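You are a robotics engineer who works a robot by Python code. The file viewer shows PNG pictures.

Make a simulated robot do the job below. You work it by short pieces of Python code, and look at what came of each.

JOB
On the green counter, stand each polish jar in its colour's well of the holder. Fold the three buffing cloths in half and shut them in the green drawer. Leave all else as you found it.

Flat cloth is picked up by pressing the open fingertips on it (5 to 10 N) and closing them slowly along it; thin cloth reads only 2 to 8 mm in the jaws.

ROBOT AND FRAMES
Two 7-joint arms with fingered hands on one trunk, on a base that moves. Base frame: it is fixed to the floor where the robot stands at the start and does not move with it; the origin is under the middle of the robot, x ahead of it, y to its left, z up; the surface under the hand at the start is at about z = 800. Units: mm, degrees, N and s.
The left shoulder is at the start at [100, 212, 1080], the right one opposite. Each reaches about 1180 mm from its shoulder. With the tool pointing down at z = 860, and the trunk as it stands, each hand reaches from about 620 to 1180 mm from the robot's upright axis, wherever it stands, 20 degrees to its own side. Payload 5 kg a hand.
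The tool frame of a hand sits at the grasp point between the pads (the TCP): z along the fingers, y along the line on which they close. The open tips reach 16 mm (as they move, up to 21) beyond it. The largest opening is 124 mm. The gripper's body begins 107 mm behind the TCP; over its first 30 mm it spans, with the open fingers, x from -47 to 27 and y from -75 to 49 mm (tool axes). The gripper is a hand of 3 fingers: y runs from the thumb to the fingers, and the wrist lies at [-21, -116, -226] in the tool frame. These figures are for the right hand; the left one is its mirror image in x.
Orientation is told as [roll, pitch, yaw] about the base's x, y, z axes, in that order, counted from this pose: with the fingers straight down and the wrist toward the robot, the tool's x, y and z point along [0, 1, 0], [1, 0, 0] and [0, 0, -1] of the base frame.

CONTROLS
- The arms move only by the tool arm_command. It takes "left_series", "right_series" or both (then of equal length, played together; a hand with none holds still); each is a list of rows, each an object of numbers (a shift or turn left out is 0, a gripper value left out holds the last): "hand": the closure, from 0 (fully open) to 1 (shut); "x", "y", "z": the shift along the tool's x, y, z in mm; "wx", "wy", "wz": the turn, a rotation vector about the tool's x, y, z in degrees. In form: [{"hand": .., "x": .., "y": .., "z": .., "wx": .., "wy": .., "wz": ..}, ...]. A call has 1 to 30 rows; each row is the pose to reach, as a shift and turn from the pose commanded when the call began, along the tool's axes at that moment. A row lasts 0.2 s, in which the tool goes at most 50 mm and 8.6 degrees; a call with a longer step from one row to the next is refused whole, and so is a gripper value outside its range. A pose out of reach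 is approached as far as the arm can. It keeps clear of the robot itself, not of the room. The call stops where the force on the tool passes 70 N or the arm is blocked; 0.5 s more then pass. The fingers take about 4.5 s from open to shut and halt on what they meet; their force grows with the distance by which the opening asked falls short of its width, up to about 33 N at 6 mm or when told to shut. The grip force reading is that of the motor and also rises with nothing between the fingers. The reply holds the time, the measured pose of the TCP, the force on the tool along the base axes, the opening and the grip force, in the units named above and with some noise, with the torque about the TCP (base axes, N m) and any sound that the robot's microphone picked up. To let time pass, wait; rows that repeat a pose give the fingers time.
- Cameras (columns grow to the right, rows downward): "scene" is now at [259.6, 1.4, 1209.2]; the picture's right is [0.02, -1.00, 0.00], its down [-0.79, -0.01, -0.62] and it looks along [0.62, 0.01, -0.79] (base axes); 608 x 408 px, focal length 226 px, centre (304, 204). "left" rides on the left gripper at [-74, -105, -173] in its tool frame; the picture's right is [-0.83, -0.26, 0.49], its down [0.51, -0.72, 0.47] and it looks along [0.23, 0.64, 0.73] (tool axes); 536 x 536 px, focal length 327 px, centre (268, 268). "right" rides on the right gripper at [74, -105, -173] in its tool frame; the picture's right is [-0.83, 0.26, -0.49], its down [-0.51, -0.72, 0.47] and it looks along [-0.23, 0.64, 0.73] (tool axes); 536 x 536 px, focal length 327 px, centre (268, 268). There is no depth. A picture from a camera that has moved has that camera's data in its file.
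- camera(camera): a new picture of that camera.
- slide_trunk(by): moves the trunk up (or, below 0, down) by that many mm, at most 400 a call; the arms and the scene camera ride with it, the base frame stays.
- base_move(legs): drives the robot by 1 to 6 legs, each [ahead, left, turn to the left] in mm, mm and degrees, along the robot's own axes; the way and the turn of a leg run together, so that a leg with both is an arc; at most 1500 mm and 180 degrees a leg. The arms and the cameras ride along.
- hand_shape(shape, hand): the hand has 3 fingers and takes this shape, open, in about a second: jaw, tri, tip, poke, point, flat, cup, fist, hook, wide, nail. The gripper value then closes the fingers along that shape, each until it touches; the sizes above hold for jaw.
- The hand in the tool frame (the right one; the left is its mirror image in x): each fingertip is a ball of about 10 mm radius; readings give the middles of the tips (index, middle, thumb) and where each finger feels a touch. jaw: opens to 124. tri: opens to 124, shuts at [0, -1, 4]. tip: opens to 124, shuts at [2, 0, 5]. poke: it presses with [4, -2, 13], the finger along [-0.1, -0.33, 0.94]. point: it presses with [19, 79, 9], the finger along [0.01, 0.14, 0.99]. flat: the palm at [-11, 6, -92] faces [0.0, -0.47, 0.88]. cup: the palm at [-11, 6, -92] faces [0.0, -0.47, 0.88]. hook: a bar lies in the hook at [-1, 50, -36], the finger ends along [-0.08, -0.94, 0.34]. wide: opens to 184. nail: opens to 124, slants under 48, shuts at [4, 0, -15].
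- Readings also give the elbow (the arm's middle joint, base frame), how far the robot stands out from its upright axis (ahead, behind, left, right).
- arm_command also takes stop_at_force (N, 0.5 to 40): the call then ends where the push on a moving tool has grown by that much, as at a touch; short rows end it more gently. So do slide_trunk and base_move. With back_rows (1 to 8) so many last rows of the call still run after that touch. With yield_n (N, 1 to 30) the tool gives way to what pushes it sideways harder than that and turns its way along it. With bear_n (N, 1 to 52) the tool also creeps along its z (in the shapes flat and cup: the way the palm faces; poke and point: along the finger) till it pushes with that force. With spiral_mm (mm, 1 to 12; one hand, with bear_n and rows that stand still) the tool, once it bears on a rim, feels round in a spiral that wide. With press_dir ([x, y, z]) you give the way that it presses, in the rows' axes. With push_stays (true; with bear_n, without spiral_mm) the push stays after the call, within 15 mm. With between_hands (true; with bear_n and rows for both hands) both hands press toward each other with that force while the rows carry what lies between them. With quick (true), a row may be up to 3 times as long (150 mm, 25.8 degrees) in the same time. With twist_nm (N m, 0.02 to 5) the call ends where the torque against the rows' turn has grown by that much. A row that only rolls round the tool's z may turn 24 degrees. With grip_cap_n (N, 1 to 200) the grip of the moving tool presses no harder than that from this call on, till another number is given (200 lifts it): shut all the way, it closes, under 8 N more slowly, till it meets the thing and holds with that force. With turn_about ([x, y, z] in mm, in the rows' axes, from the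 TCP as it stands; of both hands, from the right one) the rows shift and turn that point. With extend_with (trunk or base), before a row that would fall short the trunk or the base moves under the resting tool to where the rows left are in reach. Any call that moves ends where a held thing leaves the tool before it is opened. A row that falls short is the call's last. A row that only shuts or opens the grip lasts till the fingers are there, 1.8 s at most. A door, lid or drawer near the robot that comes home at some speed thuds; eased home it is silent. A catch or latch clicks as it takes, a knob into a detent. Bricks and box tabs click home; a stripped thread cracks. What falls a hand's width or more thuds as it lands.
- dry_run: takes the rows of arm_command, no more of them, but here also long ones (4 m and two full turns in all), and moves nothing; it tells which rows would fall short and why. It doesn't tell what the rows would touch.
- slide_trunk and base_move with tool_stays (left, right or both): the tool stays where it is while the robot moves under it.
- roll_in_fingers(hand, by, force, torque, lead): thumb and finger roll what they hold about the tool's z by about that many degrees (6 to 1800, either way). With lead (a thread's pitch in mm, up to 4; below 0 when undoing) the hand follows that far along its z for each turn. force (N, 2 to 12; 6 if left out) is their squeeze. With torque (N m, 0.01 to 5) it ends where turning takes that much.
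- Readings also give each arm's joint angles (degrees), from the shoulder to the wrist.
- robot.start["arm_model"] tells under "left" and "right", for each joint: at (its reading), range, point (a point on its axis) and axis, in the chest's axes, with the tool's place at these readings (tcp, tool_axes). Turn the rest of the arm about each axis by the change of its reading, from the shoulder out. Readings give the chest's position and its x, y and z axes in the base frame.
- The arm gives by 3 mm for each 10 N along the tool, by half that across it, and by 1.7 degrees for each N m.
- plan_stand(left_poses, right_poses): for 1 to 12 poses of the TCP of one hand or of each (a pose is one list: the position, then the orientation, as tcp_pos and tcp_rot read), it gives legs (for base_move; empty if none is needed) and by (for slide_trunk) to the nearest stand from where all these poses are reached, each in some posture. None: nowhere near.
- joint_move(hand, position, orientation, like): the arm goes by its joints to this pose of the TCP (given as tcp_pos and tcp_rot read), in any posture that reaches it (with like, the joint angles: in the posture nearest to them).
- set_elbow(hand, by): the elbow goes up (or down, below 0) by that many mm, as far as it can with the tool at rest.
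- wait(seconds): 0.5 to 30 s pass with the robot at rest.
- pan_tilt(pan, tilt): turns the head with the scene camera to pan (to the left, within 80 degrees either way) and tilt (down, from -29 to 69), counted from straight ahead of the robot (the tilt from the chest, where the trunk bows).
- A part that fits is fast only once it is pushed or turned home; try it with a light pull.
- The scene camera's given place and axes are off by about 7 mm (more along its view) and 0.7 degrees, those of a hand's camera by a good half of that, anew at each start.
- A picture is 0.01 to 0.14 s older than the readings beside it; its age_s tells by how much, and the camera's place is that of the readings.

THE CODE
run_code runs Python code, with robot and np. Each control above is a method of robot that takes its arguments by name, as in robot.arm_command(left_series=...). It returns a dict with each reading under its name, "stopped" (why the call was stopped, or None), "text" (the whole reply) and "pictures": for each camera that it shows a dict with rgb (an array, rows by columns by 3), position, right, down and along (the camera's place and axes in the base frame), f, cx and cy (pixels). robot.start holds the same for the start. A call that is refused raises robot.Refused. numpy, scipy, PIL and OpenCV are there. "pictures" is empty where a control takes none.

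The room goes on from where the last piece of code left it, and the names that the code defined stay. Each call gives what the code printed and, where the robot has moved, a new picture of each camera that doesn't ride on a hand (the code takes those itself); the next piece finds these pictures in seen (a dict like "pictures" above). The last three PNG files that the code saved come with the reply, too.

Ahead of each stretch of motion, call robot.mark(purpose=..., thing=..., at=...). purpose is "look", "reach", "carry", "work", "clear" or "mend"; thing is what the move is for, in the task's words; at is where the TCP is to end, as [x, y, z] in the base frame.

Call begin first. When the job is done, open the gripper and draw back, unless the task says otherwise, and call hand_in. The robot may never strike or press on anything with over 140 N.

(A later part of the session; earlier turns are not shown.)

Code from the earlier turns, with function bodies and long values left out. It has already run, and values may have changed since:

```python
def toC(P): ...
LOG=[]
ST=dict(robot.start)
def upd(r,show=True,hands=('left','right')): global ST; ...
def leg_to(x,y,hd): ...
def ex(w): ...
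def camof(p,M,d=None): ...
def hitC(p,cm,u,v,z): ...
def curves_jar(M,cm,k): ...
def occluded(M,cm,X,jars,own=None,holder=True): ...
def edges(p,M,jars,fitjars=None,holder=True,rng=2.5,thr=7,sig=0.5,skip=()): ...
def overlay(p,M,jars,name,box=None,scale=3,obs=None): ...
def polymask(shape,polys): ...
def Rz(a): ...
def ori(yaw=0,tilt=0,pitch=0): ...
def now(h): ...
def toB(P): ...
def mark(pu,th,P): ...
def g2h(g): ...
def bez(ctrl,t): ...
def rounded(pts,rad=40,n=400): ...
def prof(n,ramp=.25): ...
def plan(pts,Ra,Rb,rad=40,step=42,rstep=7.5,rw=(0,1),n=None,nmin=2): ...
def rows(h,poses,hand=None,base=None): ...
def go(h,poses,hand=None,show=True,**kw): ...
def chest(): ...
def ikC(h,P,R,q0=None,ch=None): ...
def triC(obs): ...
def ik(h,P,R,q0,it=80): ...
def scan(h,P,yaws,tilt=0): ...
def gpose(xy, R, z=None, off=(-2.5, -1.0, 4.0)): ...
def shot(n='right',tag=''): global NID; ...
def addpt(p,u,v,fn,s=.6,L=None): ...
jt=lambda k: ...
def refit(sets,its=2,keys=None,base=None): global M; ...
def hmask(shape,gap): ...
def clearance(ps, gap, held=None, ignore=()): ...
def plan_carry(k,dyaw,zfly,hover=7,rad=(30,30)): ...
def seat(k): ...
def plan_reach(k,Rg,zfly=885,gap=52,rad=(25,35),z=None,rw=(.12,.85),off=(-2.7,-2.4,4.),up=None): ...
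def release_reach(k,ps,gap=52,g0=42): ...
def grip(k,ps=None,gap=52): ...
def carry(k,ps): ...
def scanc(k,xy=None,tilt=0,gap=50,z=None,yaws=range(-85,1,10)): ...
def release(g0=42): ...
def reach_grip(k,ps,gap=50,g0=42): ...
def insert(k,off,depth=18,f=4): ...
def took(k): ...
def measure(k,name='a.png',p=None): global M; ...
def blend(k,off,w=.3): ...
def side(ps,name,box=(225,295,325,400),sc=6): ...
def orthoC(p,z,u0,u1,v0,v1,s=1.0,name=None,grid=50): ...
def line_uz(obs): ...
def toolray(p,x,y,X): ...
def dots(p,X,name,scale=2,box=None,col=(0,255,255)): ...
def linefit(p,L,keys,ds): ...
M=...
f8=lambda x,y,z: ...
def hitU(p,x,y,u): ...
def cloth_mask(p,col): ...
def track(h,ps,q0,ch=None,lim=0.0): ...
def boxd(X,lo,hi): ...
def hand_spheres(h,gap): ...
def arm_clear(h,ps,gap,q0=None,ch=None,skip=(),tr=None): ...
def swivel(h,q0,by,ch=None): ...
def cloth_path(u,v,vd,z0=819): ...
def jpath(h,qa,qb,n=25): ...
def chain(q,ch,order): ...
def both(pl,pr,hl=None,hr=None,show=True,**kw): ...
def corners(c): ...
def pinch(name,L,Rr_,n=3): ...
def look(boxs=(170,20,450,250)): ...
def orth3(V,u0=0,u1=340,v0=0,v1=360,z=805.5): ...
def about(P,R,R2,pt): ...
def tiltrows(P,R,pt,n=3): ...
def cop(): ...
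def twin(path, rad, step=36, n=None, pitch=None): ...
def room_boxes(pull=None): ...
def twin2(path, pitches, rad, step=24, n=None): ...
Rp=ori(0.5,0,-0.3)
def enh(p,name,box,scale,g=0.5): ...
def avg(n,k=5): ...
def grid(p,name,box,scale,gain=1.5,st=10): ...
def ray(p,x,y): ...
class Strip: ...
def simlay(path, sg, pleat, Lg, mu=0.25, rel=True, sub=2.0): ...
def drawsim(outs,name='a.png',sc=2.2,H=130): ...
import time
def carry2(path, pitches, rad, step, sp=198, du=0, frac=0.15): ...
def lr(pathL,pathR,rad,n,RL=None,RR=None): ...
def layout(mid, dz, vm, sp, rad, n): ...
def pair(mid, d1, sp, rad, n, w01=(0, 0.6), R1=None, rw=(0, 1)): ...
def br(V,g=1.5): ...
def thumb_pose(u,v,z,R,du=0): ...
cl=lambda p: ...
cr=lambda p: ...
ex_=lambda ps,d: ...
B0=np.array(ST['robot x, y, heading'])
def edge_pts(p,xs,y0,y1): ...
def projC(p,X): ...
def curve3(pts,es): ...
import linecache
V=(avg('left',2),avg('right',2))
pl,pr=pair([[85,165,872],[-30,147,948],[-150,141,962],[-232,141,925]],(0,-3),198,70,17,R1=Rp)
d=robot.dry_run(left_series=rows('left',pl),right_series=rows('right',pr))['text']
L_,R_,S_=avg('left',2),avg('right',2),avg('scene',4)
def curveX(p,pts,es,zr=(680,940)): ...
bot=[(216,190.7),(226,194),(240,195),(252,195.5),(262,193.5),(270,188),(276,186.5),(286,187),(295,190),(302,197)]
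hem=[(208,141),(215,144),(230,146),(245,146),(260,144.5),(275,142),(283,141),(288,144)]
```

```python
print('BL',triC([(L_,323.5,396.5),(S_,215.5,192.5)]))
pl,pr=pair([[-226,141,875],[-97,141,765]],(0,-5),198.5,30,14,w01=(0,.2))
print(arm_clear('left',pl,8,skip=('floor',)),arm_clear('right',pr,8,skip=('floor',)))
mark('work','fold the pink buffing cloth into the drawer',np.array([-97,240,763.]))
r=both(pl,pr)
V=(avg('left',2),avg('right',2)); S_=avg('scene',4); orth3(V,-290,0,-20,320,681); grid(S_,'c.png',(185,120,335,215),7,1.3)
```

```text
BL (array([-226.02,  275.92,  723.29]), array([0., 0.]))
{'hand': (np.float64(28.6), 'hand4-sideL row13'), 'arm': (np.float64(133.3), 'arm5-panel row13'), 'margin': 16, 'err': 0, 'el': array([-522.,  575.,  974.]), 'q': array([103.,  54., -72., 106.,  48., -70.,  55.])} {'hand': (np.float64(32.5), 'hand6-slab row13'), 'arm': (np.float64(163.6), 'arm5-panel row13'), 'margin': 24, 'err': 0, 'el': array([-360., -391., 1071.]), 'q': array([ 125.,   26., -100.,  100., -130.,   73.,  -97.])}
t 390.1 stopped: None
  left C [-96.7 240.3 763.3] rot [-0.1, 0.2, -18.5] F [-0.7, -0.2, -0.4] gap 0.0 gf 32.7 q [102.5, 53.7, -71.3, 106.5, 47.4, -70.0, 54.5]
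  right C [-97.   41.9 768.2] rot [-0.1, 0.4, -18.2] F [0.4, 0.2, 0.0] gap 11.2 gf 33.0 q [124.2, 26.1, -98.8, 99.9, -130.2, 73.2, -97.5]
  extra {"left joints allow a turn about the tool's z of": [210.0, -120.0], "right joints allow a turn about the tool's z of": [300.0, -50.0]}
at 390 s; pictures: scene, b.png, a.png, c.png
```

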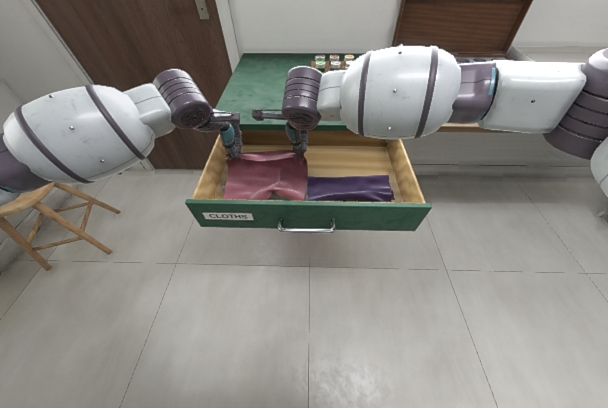

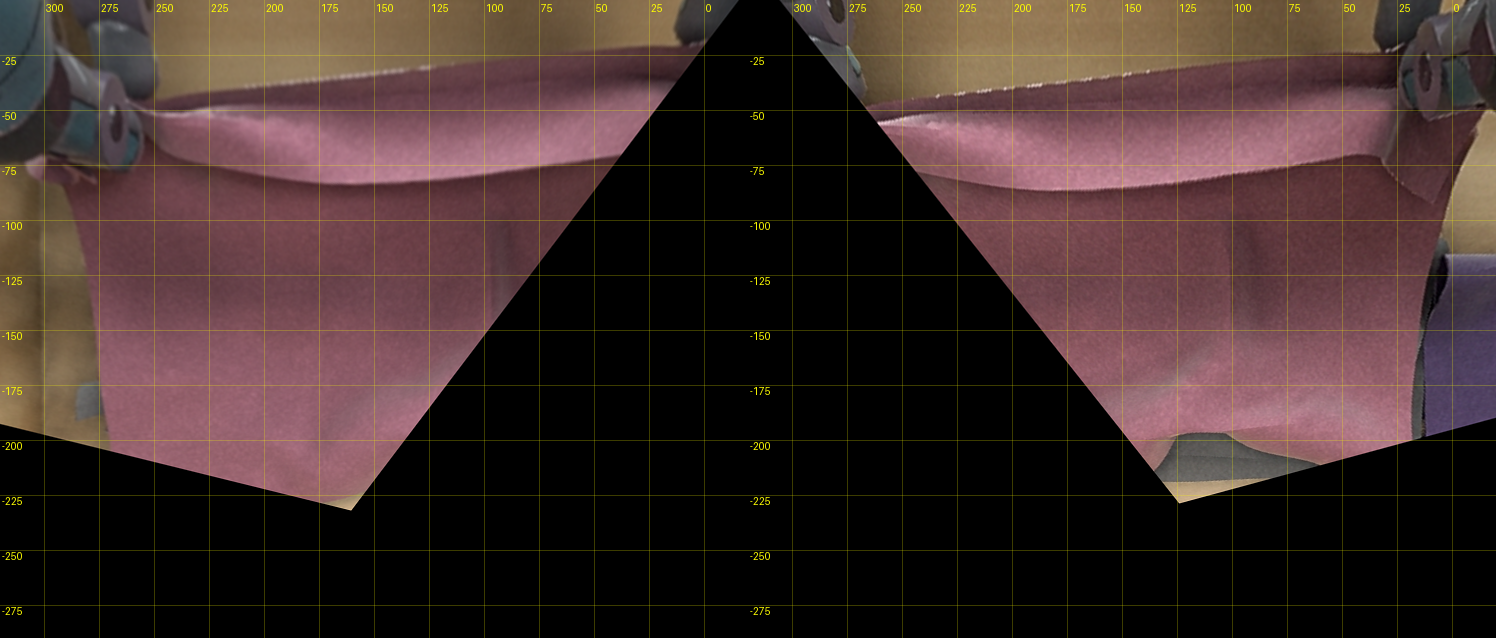

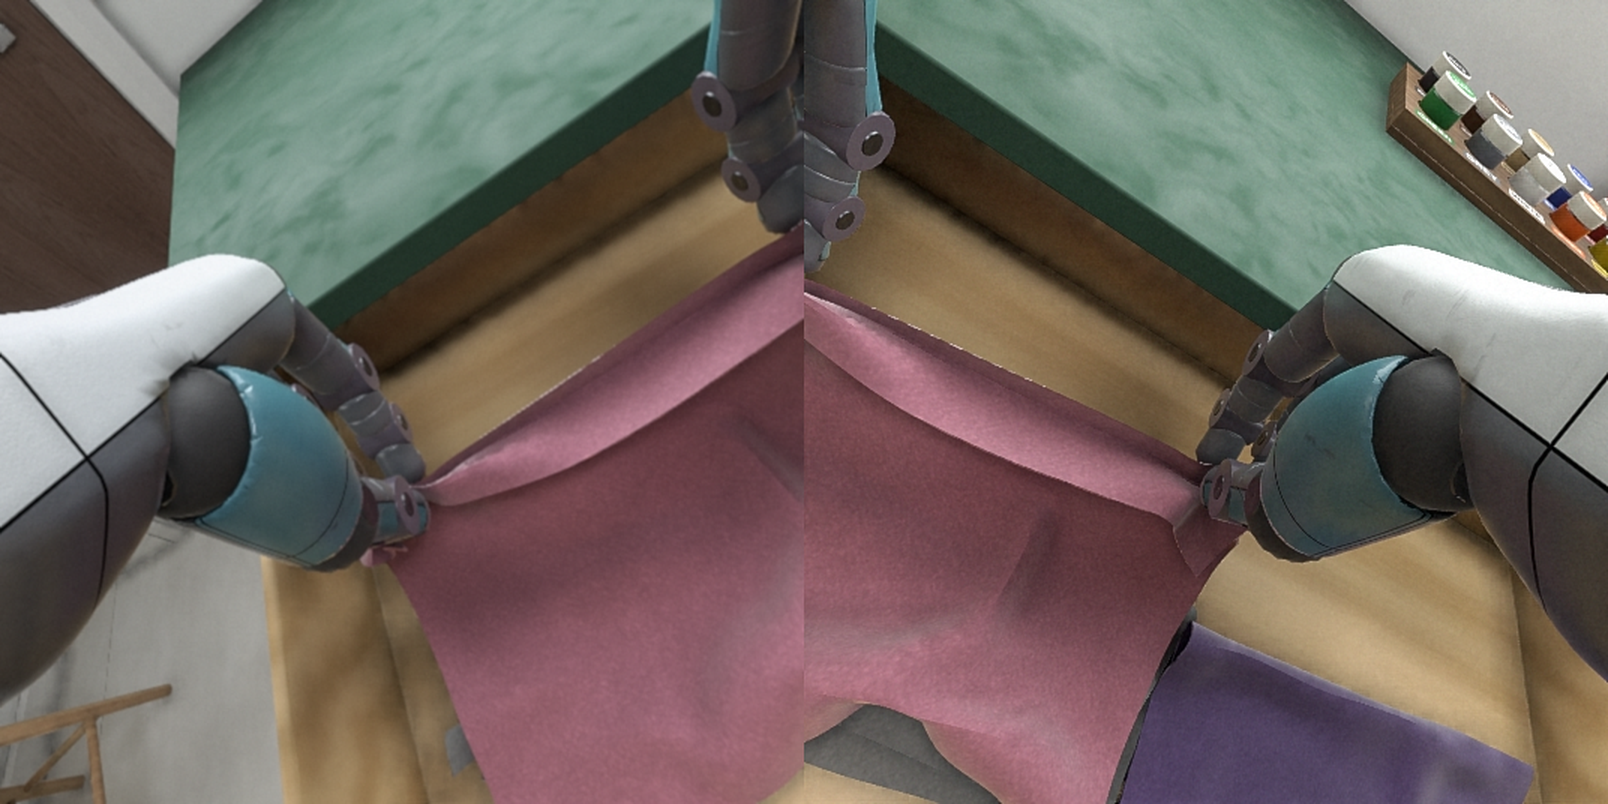

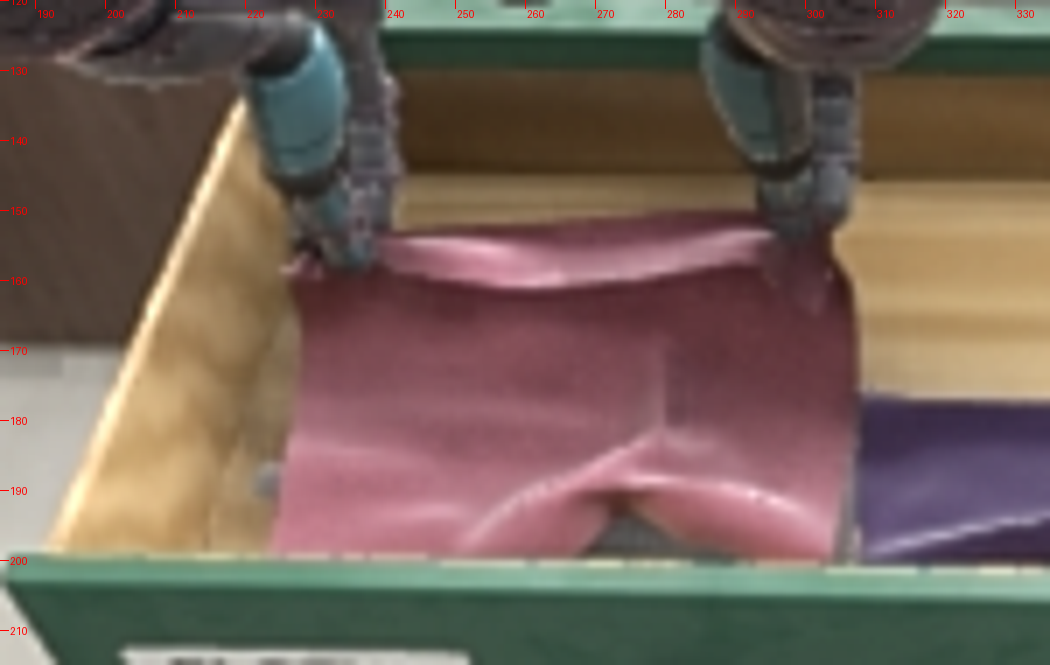

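```python
pl,pr=pair([[-74,142,796]],(0,-5),198.5,10,5,w01=(0,.2))
print(arm_clear('left',pl,8,skip=('floor',)),arm_clear('right',pr,8,skip=('floor',)))
mark('work','fold the pink buffing cloth into the drawer',np.array([-74,241,794.]))
r=both(pl,pr)
V=(avg('left',2),avg('right',2)); S_=avg('scene',4); orth3(br(V,1.2),-290,0,-20,320,682); grid(S_,'c.png',(185,120,335,215),7,1.3)
```

```text
{'hand': (np.float64(20.8), 'hand5-slab row3'), 'arm': (np.float64(136.2), 'arm5-panel row0'), 'margin': 38, 'err': 0, 'el': array([-509.,  567.,  984.]), 'q': array([105.,  52., -70., 103.,  50., -71.,  52.])} {'hand': (np.float64(23.6), 'hand6-slab row2'), 'arm': (np.float64(166.7), 'arm5-panel row0'), 'margin': 34, 'err': 0, 'el': array([-358., -385., 1082.]), 'q': array([ 126.,   25.,  -97.,   97., -127.,   73., -101.])}
t 391.8 stopped: None
  left C [-73.7 240.7 793.3] rot [-0.1, 0.1, -18.5] F [-0.7, -0.2, -0.1] gap 0.0 gf 32.7 q [105.8, 52.1, -71.3, 103.4, 50.2, -71.1, 52.2]
  right C [-73.5  42.9 798.8] rot [-0.1, 0.4, -18.2] F [0.3, 0.2, 0.1] gap 11.2 gf 33.1 q [126.1, 25.3, -97.3, 96.7, -127.1, 73.1, -101.0]
  extra {"left joints allow a turn about the tool's z of": [200.0, -130.0], "right joints allow a turn about the tool's z of": [310.0, -50.0]}
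at 392 s; pictures: scene, b.png, a.png, c.png
```

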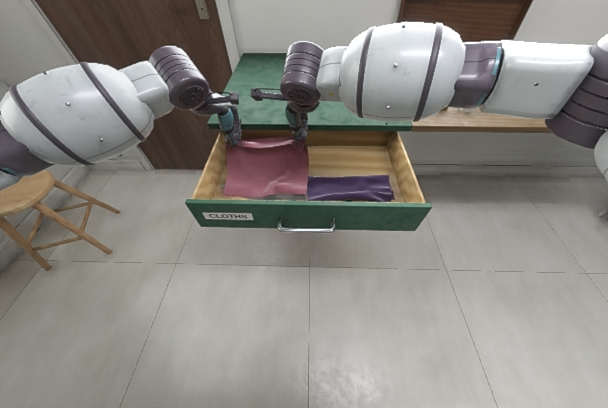

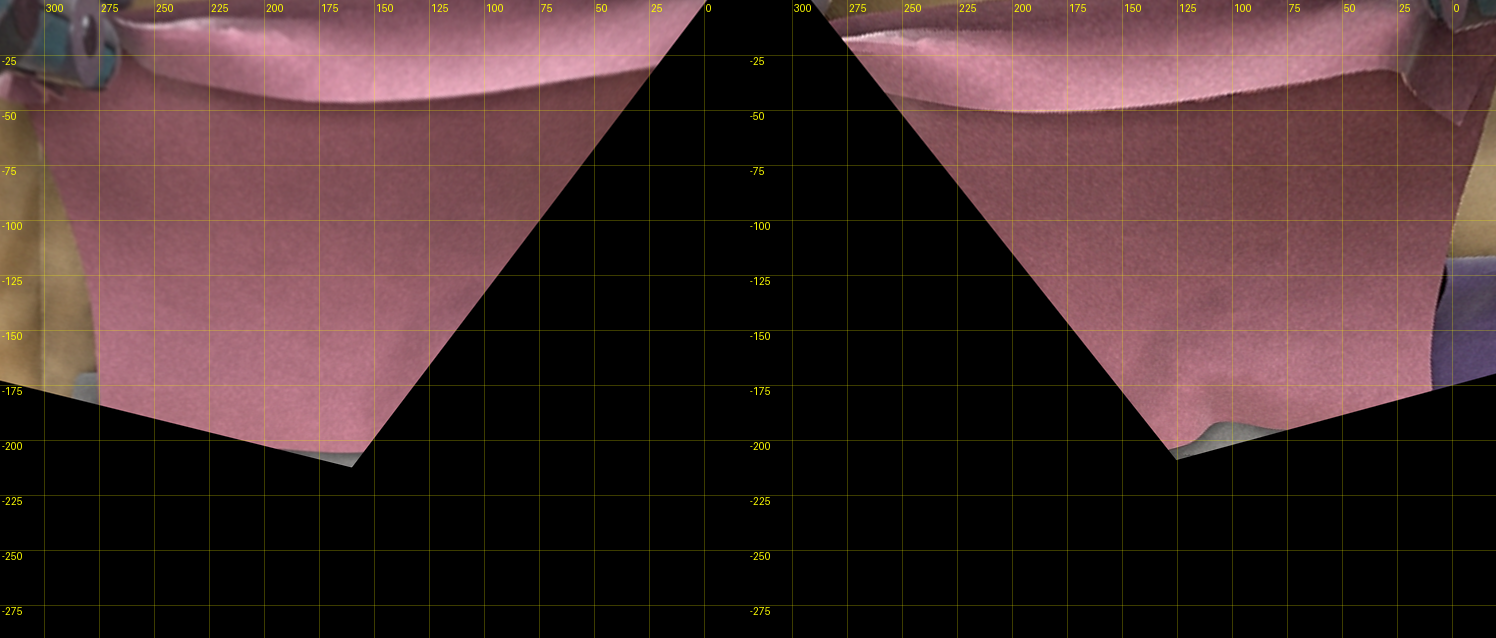

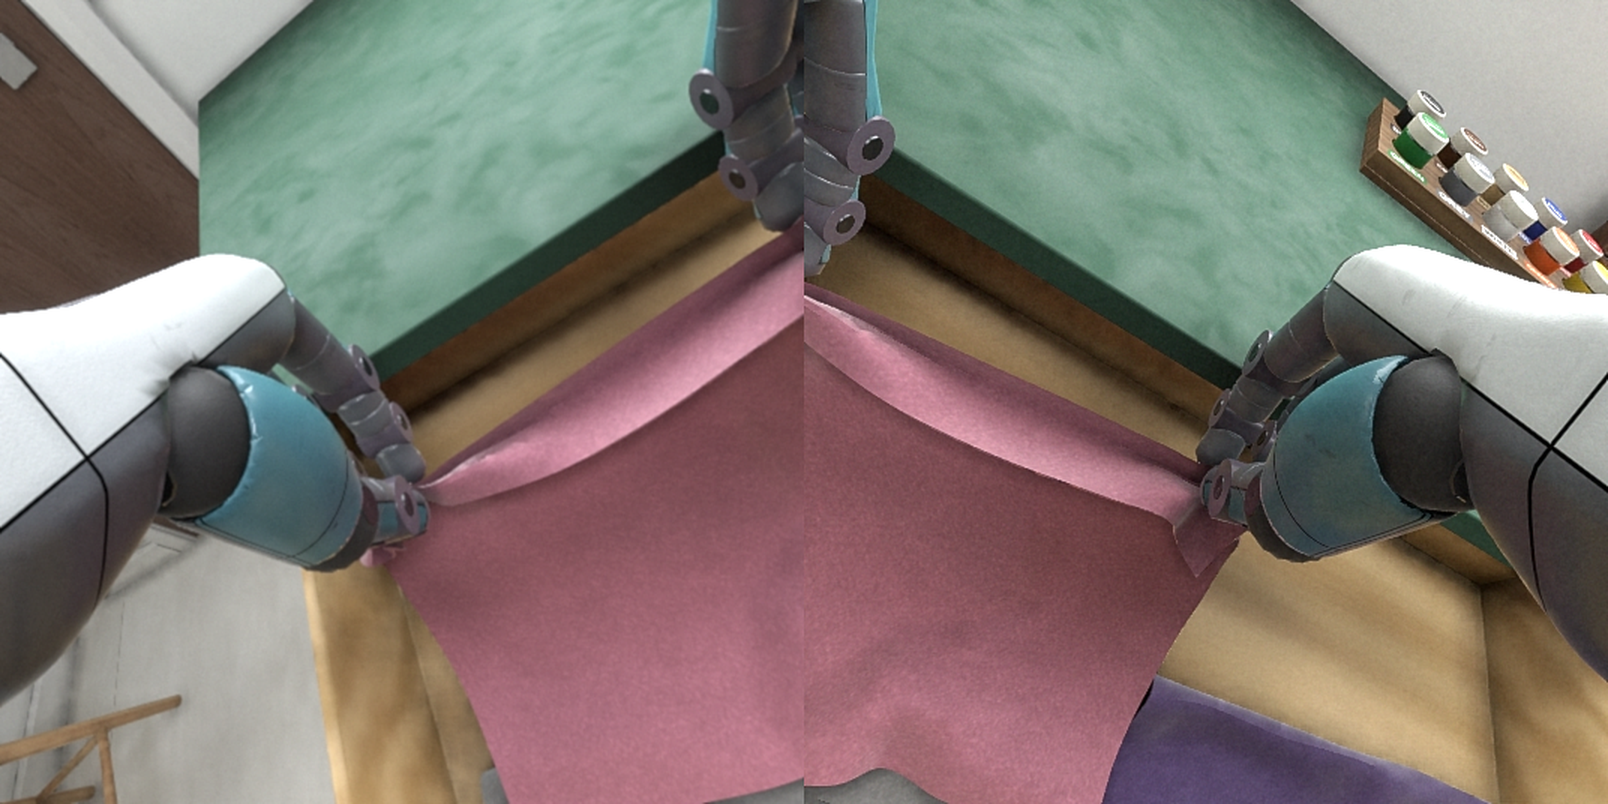

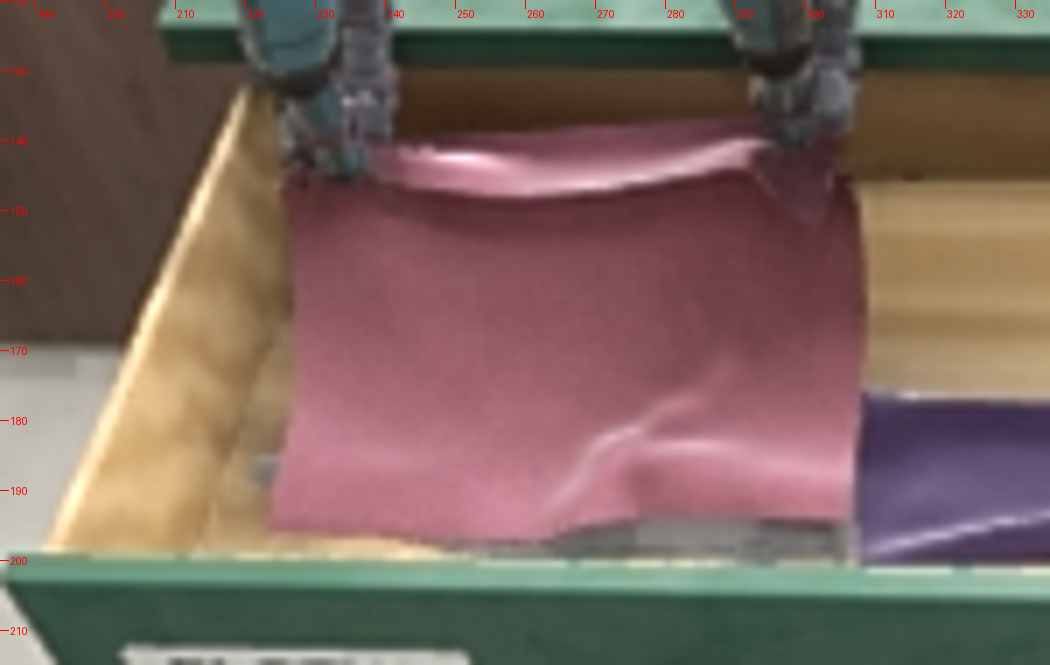

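```python
Rm=ori(0.5,0,-15)
pl,pr=pair([[-77,141,766],[-117,140.5,757],[-149,140,738],[-162,139.5,719]],(-9,-3),198.5,22,12,w01=(.4,1),R1=Rm,rw=(.35,1))
print(arm_clear('left',pl,8,skip=('floor',)),arm_clear('right',pr,8,skip=('floor',)))
d=robot.dry_run(left_series=rows('left',pl),right_series=rows('right',pr))['text']; print(d[:100])
if d.startswith('every'):
    mark('work','fold the pink buffing cloth into the drawer',pl[-1][0])
    r=both(pl,pr)
    V=(avg('left',2),avg('right',2)); S_=avg('scene',4); orth3(br(V,1.3),-290,0,-20,320,688); grid(S_,'c.png',(185,120,335,215),7,1.3)
```

```text
{'hand': (np.float64(14.9), 'hand5-slab row1'), 'arm': (np.float64(115.4), 'arm5-panel row11'), 'margin': 36, 'err': 0, 'el': array([-528.,  578.,  970.]), 'q': array([102.,  54., -74., 107.,  58., -77.,  53.])} {'hand': (np.float64(15.6), 'hand6-slab row2'), 'arm': (np.float64(138.1), 'arm5-panel row11'), 'margin': 34, 'err': 0, 'el': array([-362., -391., 1044.]), 'q': array([ 121.,   26.,  -98.,   99., -118.,   75., -101.])}
every row is in reach
left fingertips at the last pose, as now bent (base frame): [[372.0, 306.0, 71
t 394.7 stopped: None
  left C [-167.7  238.6  718. ] rot [-0.2, 15.3, -18.4] F [-0.6, -0.4, 0.0] gap 0.0 gf 32.6 q [101.6, 54.2, -73.3, 107.2, 58.5, -77.1, 52.7]
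  right C [-157.3   40.5  719.9] rot [0.1, 14.8, -18.5] F [0.6, 0.7, 0.0] gap 11.2 gf 32.6 q [121.4, 26.2, -98.4, 99.4, -118.1, 75.0, -101.0]
  extra {"left joints allow a turn about the tool's z of": [200.0, -50.0], "right joints allow a turn about the tool's z of": [310.0, -50.0]}
at 395 s; pictures: scene, b.png, a.png, c.png
```

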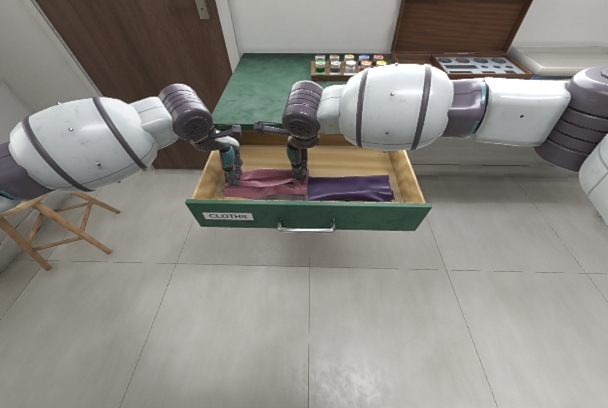

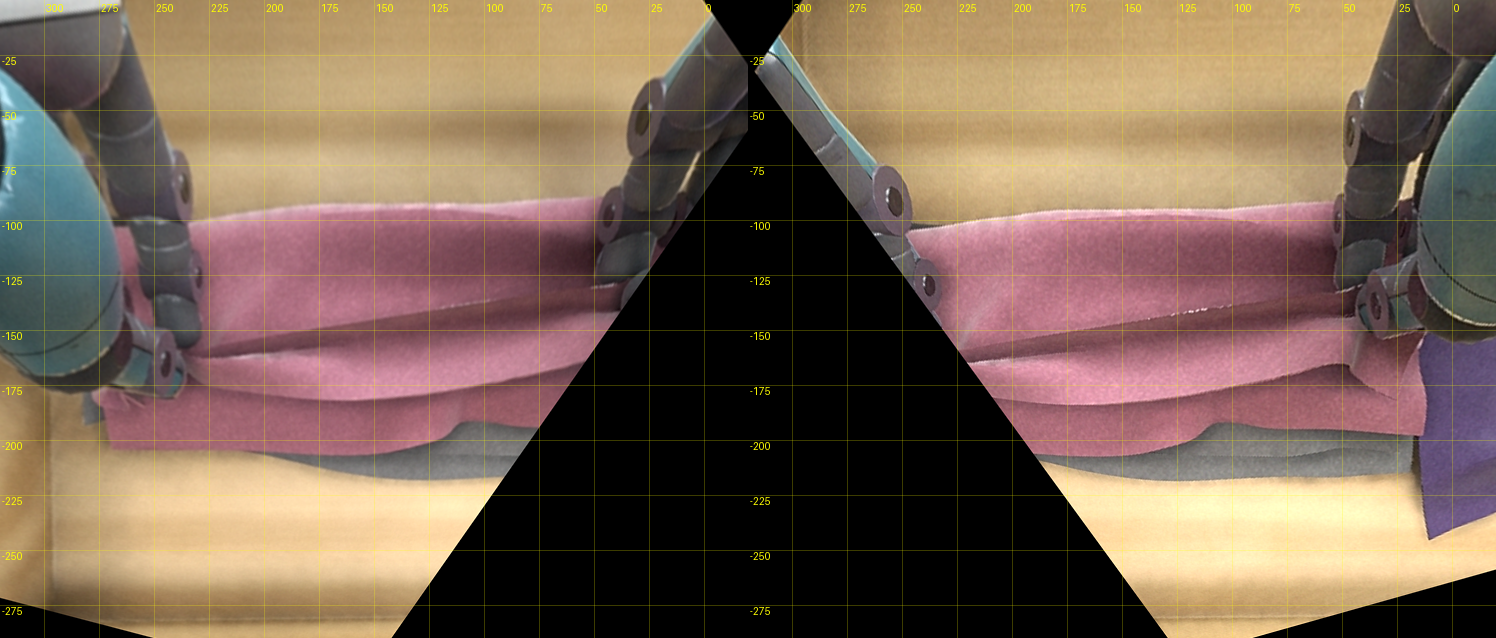

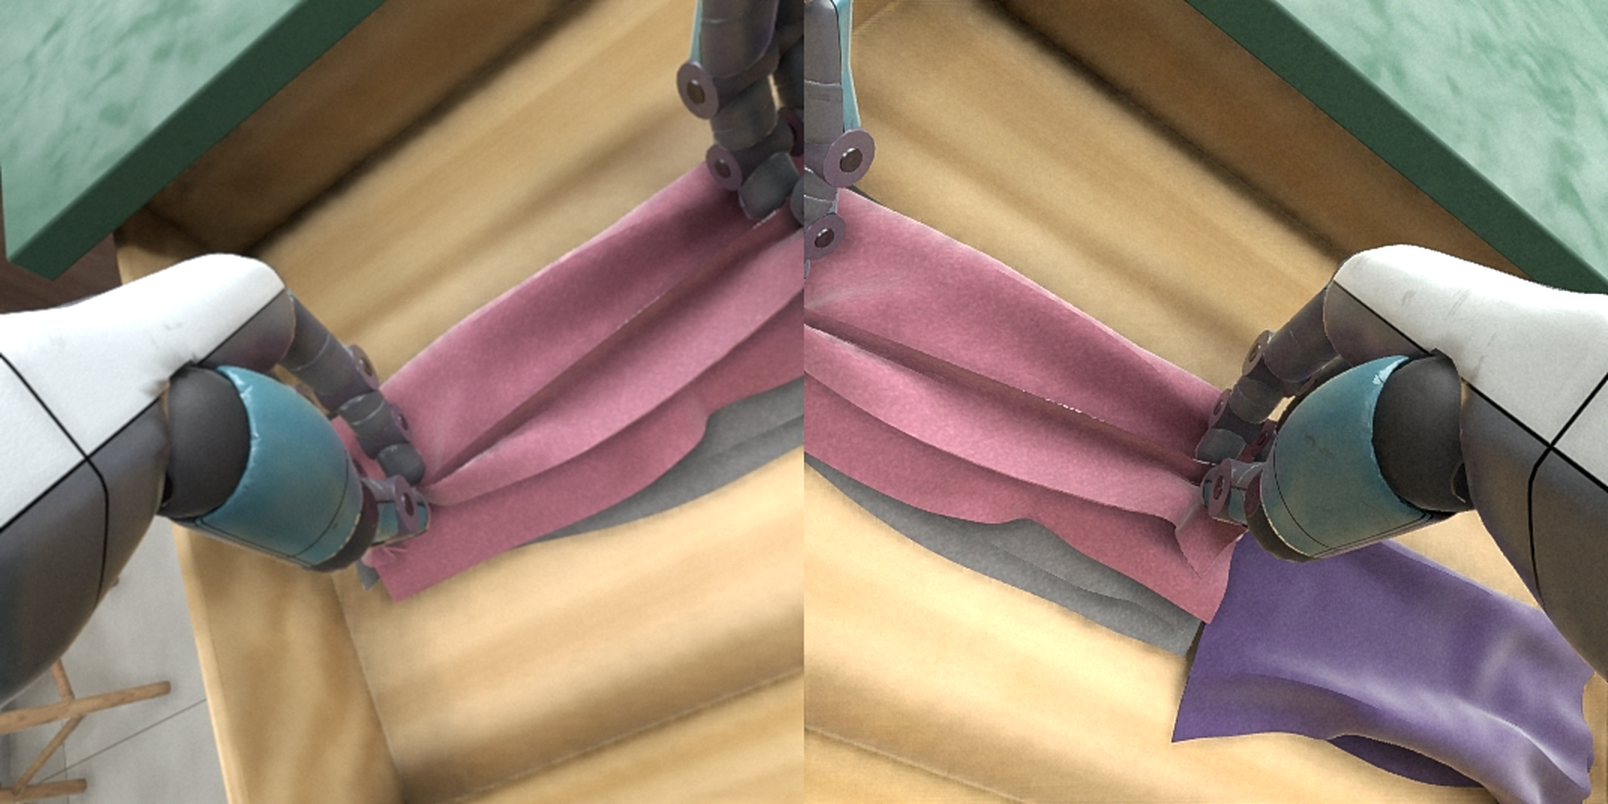

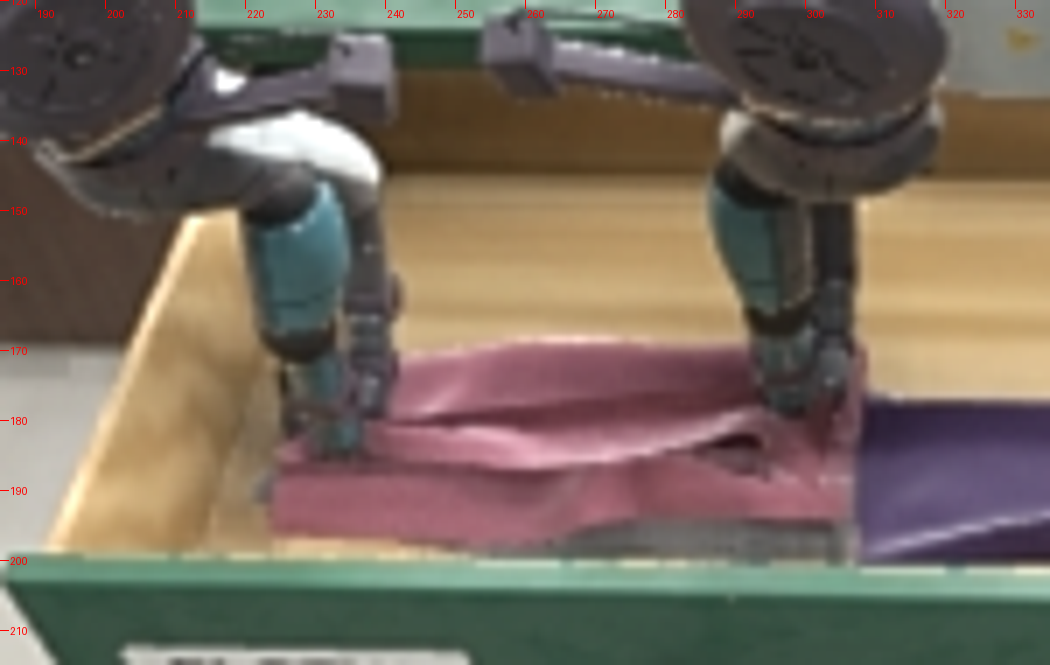

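```python
(P,R),(Pr,Rr)=now('left'),now('right'); n=6
P1=P+[-4,0,-2]; Pr1=Pr+[-5,-1,-2]
pl=[(P1,R)]*3+plan([P1,np.array([-172,238,790.])],R,ori(.5,0,-6),n=n); pr=[(Pr1,Rr)]*3+plan([Pr1,np.array([-162,36,792.])],Rr,ori(.5,0,-6),n=n)
hv=[None]+[g2h(44)]*8
print(arm_clear('left',pl,44,skip=('floor',)),arm_clear('right',pr,44,skip=('floor',)))
mark('clear','pink buffing cloth',np.array([-172,238,790.]))
r=both(pl,pr,hv,hv)
V=(avg('left',3),avg('right',3)); S_=avg('scene',4); orth3(br(V,1.3),-290,0,-20,320,688); grid(S_,'c.png',(185,120,335,215),7,1.3)
```

```text
{'hand': (np.float64(25.6), 'hand8-sideL row0'), 'arm': (np.float64(114.2), 'arm5-panel row0'), 'margin': 28, 'err': 0, 'el': array([-547.,  598.,  992.]), 'q': array([104.,  58., -71., 116.,  54., -78.,  57.])} {'hand': (np.float64(64.8), 'hand9-panel row5'), 'arm': (np.float64(135.4), 'arm5-panel row0'), 'margin': 36, 'err': 0, 'el': array([-368., -411., 1083.]), 'q': array([ 126.,   29.,  -97.,  108., -123.,   78.,  -96.])}
t 397.9 stopped: None
  left C [-171.4  237.4  789.6] rot [0.1, 5.8, -18.3] F [-0.6, 0.2, 0.1] gap 44.4 gf 0.1 q [104.3, 57.9, -71.1, 115.6, 53.8, -77.4, 57.1]
  right C [-162.    35.8  792.2] rot [0.3, 6.2, -18.5] F [0.5, 0.0, 0.1] gap 45.8 gf 0.2 q [126.3, 28.8, -97.4, 107.5, -122.9, 78.2, -95.6]
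  extra {"left joints allow a turn about the tool's z of": [220.0, -120.0], "right joints allow a turn about the tool's z of": [300.0, -50.0]}
at 398 s; pictures: scene, b.png, a.png, c.png
```

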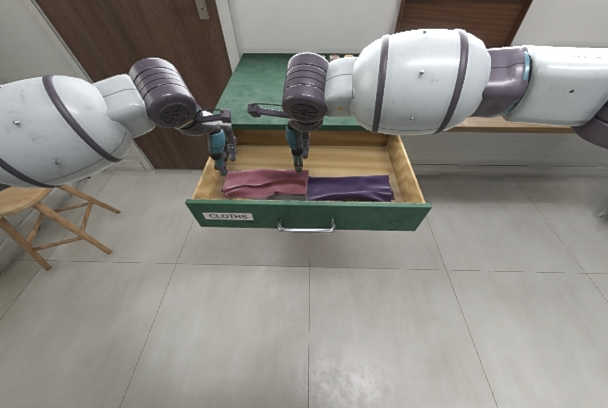

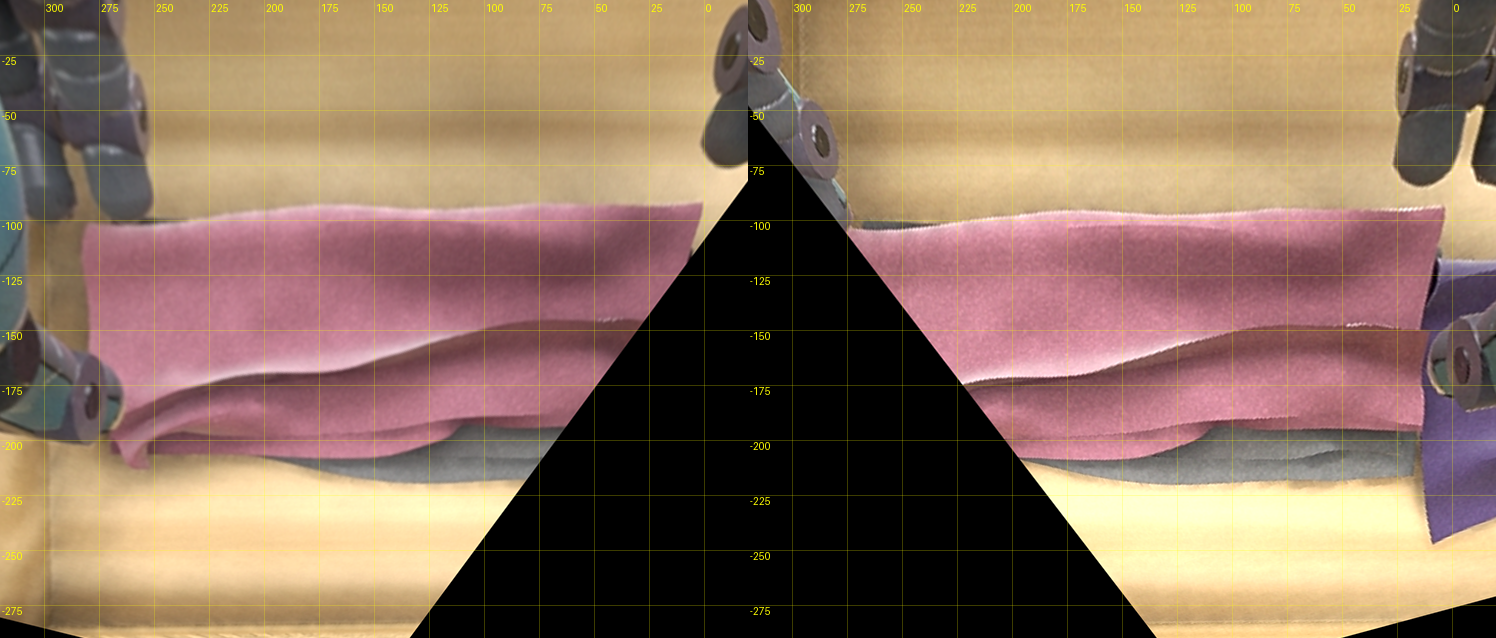

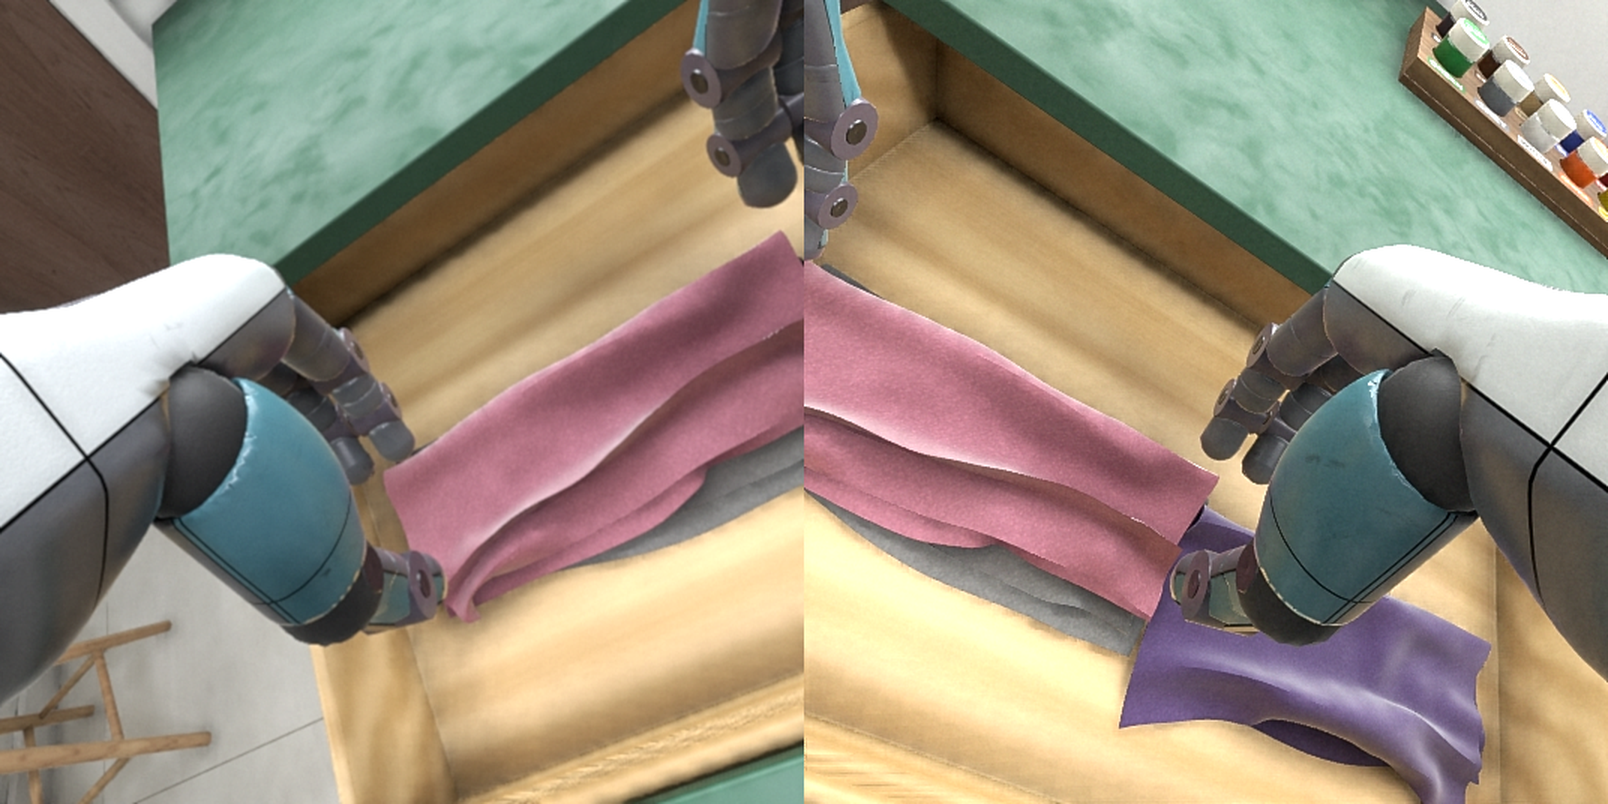

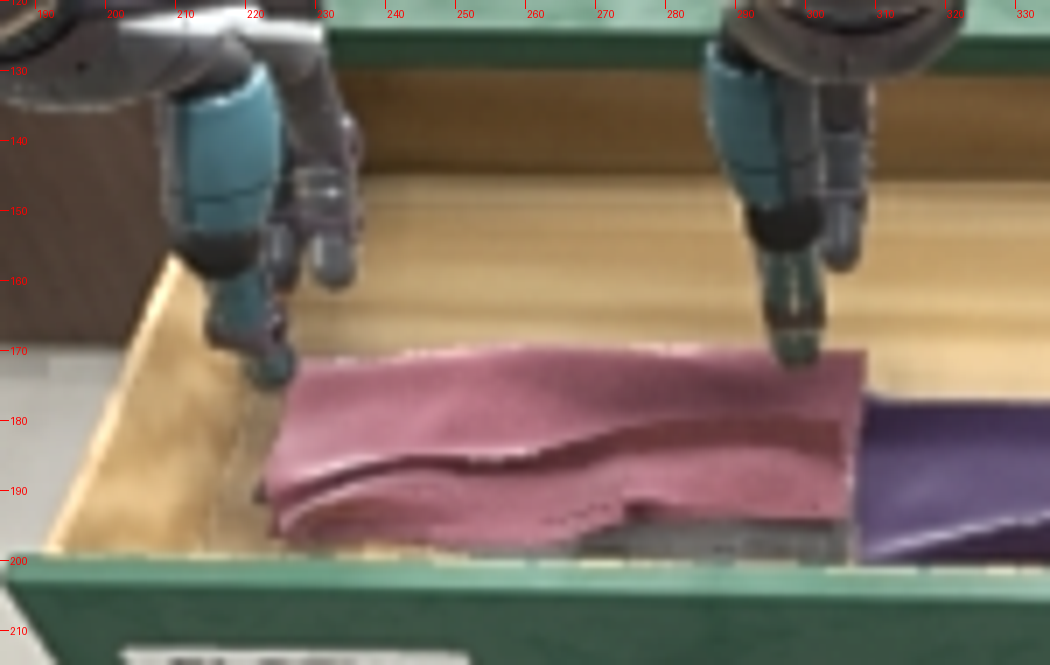

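```python
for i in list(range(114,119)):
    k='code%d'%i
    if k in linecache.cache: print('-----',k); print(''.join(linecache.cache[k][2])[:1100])
for i in list(range(93,99)):
    l=LOG[i]; print(i,l['clock'],[(h[0],np.round(toC(l[h+'_tcp_pos']),1).tolist(),l[h+'_tcp_rot'][:2],l[h+'_ft_force'],l[h+'_torque'],l[h+'_finger_gap']) for h in('left','right') if h+'_tcp_pos' in l])
grid(V[0],'a.png',(240,130,536,430),3.6,1.5,20); grid(V[1],'b.png',(0,160,310,450),3.6,1.5,20); grid(S_,'c.png',(215,160,315,205),13,1.5,5)
```

```text
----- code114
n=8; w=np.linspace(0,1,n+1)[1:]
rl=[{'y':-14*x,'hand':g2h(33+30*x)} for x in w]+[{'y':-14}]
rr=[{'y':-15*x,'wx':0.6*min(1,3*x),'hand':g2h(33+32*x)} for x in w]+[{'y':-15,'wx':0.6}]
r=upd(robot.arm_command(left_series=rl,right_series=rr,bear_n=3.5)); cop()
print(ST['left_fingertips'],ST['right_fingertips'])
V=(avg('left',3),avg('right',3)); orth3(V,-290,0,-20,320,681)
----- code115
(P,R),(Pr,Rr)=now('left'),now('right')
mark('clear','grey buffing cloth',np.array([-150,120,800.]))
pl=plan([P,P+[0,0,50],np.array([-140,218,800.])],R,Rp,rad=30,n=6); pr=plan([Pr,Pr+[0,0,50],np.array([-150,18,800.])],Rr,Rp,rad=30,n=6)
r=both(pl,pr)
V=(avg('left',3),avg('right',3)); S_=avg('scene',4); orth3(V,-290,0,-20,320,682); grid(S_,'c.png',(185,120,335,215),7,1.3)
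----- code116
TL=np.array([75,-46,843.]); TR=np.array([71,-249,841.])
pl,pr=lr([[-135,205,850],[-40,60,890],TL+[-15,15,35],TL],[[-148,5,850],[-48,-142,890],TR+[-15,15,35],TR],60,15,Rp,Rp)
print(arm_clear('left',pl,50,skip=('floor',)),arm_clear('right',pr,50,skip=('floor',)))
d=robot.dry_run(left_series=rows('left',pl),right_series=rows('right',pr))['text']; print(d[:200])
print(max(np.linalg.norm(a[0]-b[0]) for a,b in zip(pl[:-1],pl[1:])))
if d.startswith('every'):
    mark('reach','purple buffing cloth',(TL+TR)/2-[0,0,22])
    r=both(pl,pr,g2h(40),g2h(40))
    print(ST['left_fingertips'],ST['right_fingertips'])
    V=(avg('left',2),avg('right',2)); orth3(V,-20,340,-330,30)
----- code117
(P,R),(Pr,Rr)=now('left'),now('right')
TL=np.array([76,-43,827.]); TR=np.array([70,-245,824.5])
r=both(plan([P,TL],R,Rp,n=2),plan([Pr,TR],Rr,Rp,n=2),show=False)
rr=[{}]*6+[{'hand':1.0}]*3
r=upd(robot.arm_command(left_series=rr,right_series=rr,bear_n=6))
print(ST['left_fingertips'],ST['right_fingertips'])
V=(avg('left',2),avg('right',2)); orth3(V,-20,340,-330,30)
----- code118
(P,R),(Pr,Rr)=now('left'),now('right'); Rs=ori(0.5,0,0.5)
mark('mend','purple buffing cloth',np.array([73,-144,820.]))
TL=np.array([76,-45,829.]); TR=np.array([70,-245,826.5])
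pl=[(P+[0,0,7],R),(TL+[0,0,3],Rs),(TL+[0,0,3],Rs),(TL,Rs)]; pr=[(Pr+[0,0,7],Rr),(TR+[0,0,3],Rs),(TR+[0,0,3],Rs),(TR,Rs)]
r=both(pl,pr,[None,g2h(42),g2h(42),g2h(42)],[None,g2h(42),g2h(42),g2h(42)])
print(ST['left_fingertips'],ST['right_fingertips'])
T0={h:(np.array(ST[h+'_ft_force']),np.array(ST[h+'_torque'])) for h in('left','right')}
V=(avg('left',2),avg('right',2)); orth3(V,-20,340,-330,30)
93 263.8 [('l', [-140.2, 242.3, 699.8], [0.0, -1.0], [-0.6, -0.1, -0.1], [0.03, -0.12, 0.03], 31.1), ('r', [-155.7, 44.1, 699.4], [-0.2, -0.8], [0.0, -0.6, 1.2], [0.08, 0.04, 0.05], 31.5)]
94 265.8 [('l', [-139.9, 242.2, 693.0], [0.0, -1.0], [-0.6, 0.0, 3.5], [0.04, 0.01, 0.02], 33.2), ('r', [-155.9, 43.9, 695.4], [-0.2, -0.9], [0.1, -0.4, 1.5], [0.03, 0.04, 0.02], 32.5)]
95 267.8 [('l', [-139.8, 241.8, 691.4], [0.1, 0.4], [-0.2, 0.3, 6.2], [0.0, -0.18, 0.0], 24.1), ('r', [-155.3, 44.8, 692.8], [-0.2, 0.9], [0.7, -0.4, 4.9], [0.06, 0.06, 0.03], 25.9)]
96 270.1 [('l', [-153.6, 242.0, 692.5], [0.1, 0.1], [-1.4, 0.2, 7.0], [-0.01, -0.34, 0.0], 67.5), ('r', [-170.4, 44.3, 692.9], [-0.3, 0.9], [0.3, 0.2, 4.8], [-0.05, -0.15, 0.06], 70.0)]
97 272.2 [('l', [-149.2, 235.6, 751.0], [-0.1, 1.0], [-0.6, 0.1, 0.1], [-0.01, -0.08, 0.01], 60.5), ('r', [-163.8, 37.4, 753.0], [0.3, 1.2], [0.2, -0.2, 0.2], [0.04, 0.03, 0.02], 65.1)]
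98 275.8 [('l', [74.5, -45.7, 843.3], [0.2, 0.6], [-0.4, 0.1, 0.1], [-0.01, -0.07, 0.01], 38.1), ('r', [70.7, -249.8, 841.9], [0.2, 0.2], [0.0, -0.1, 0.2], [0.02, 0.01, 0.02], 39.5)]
at 398 s; pictures: a.png, b.png, c.png
```

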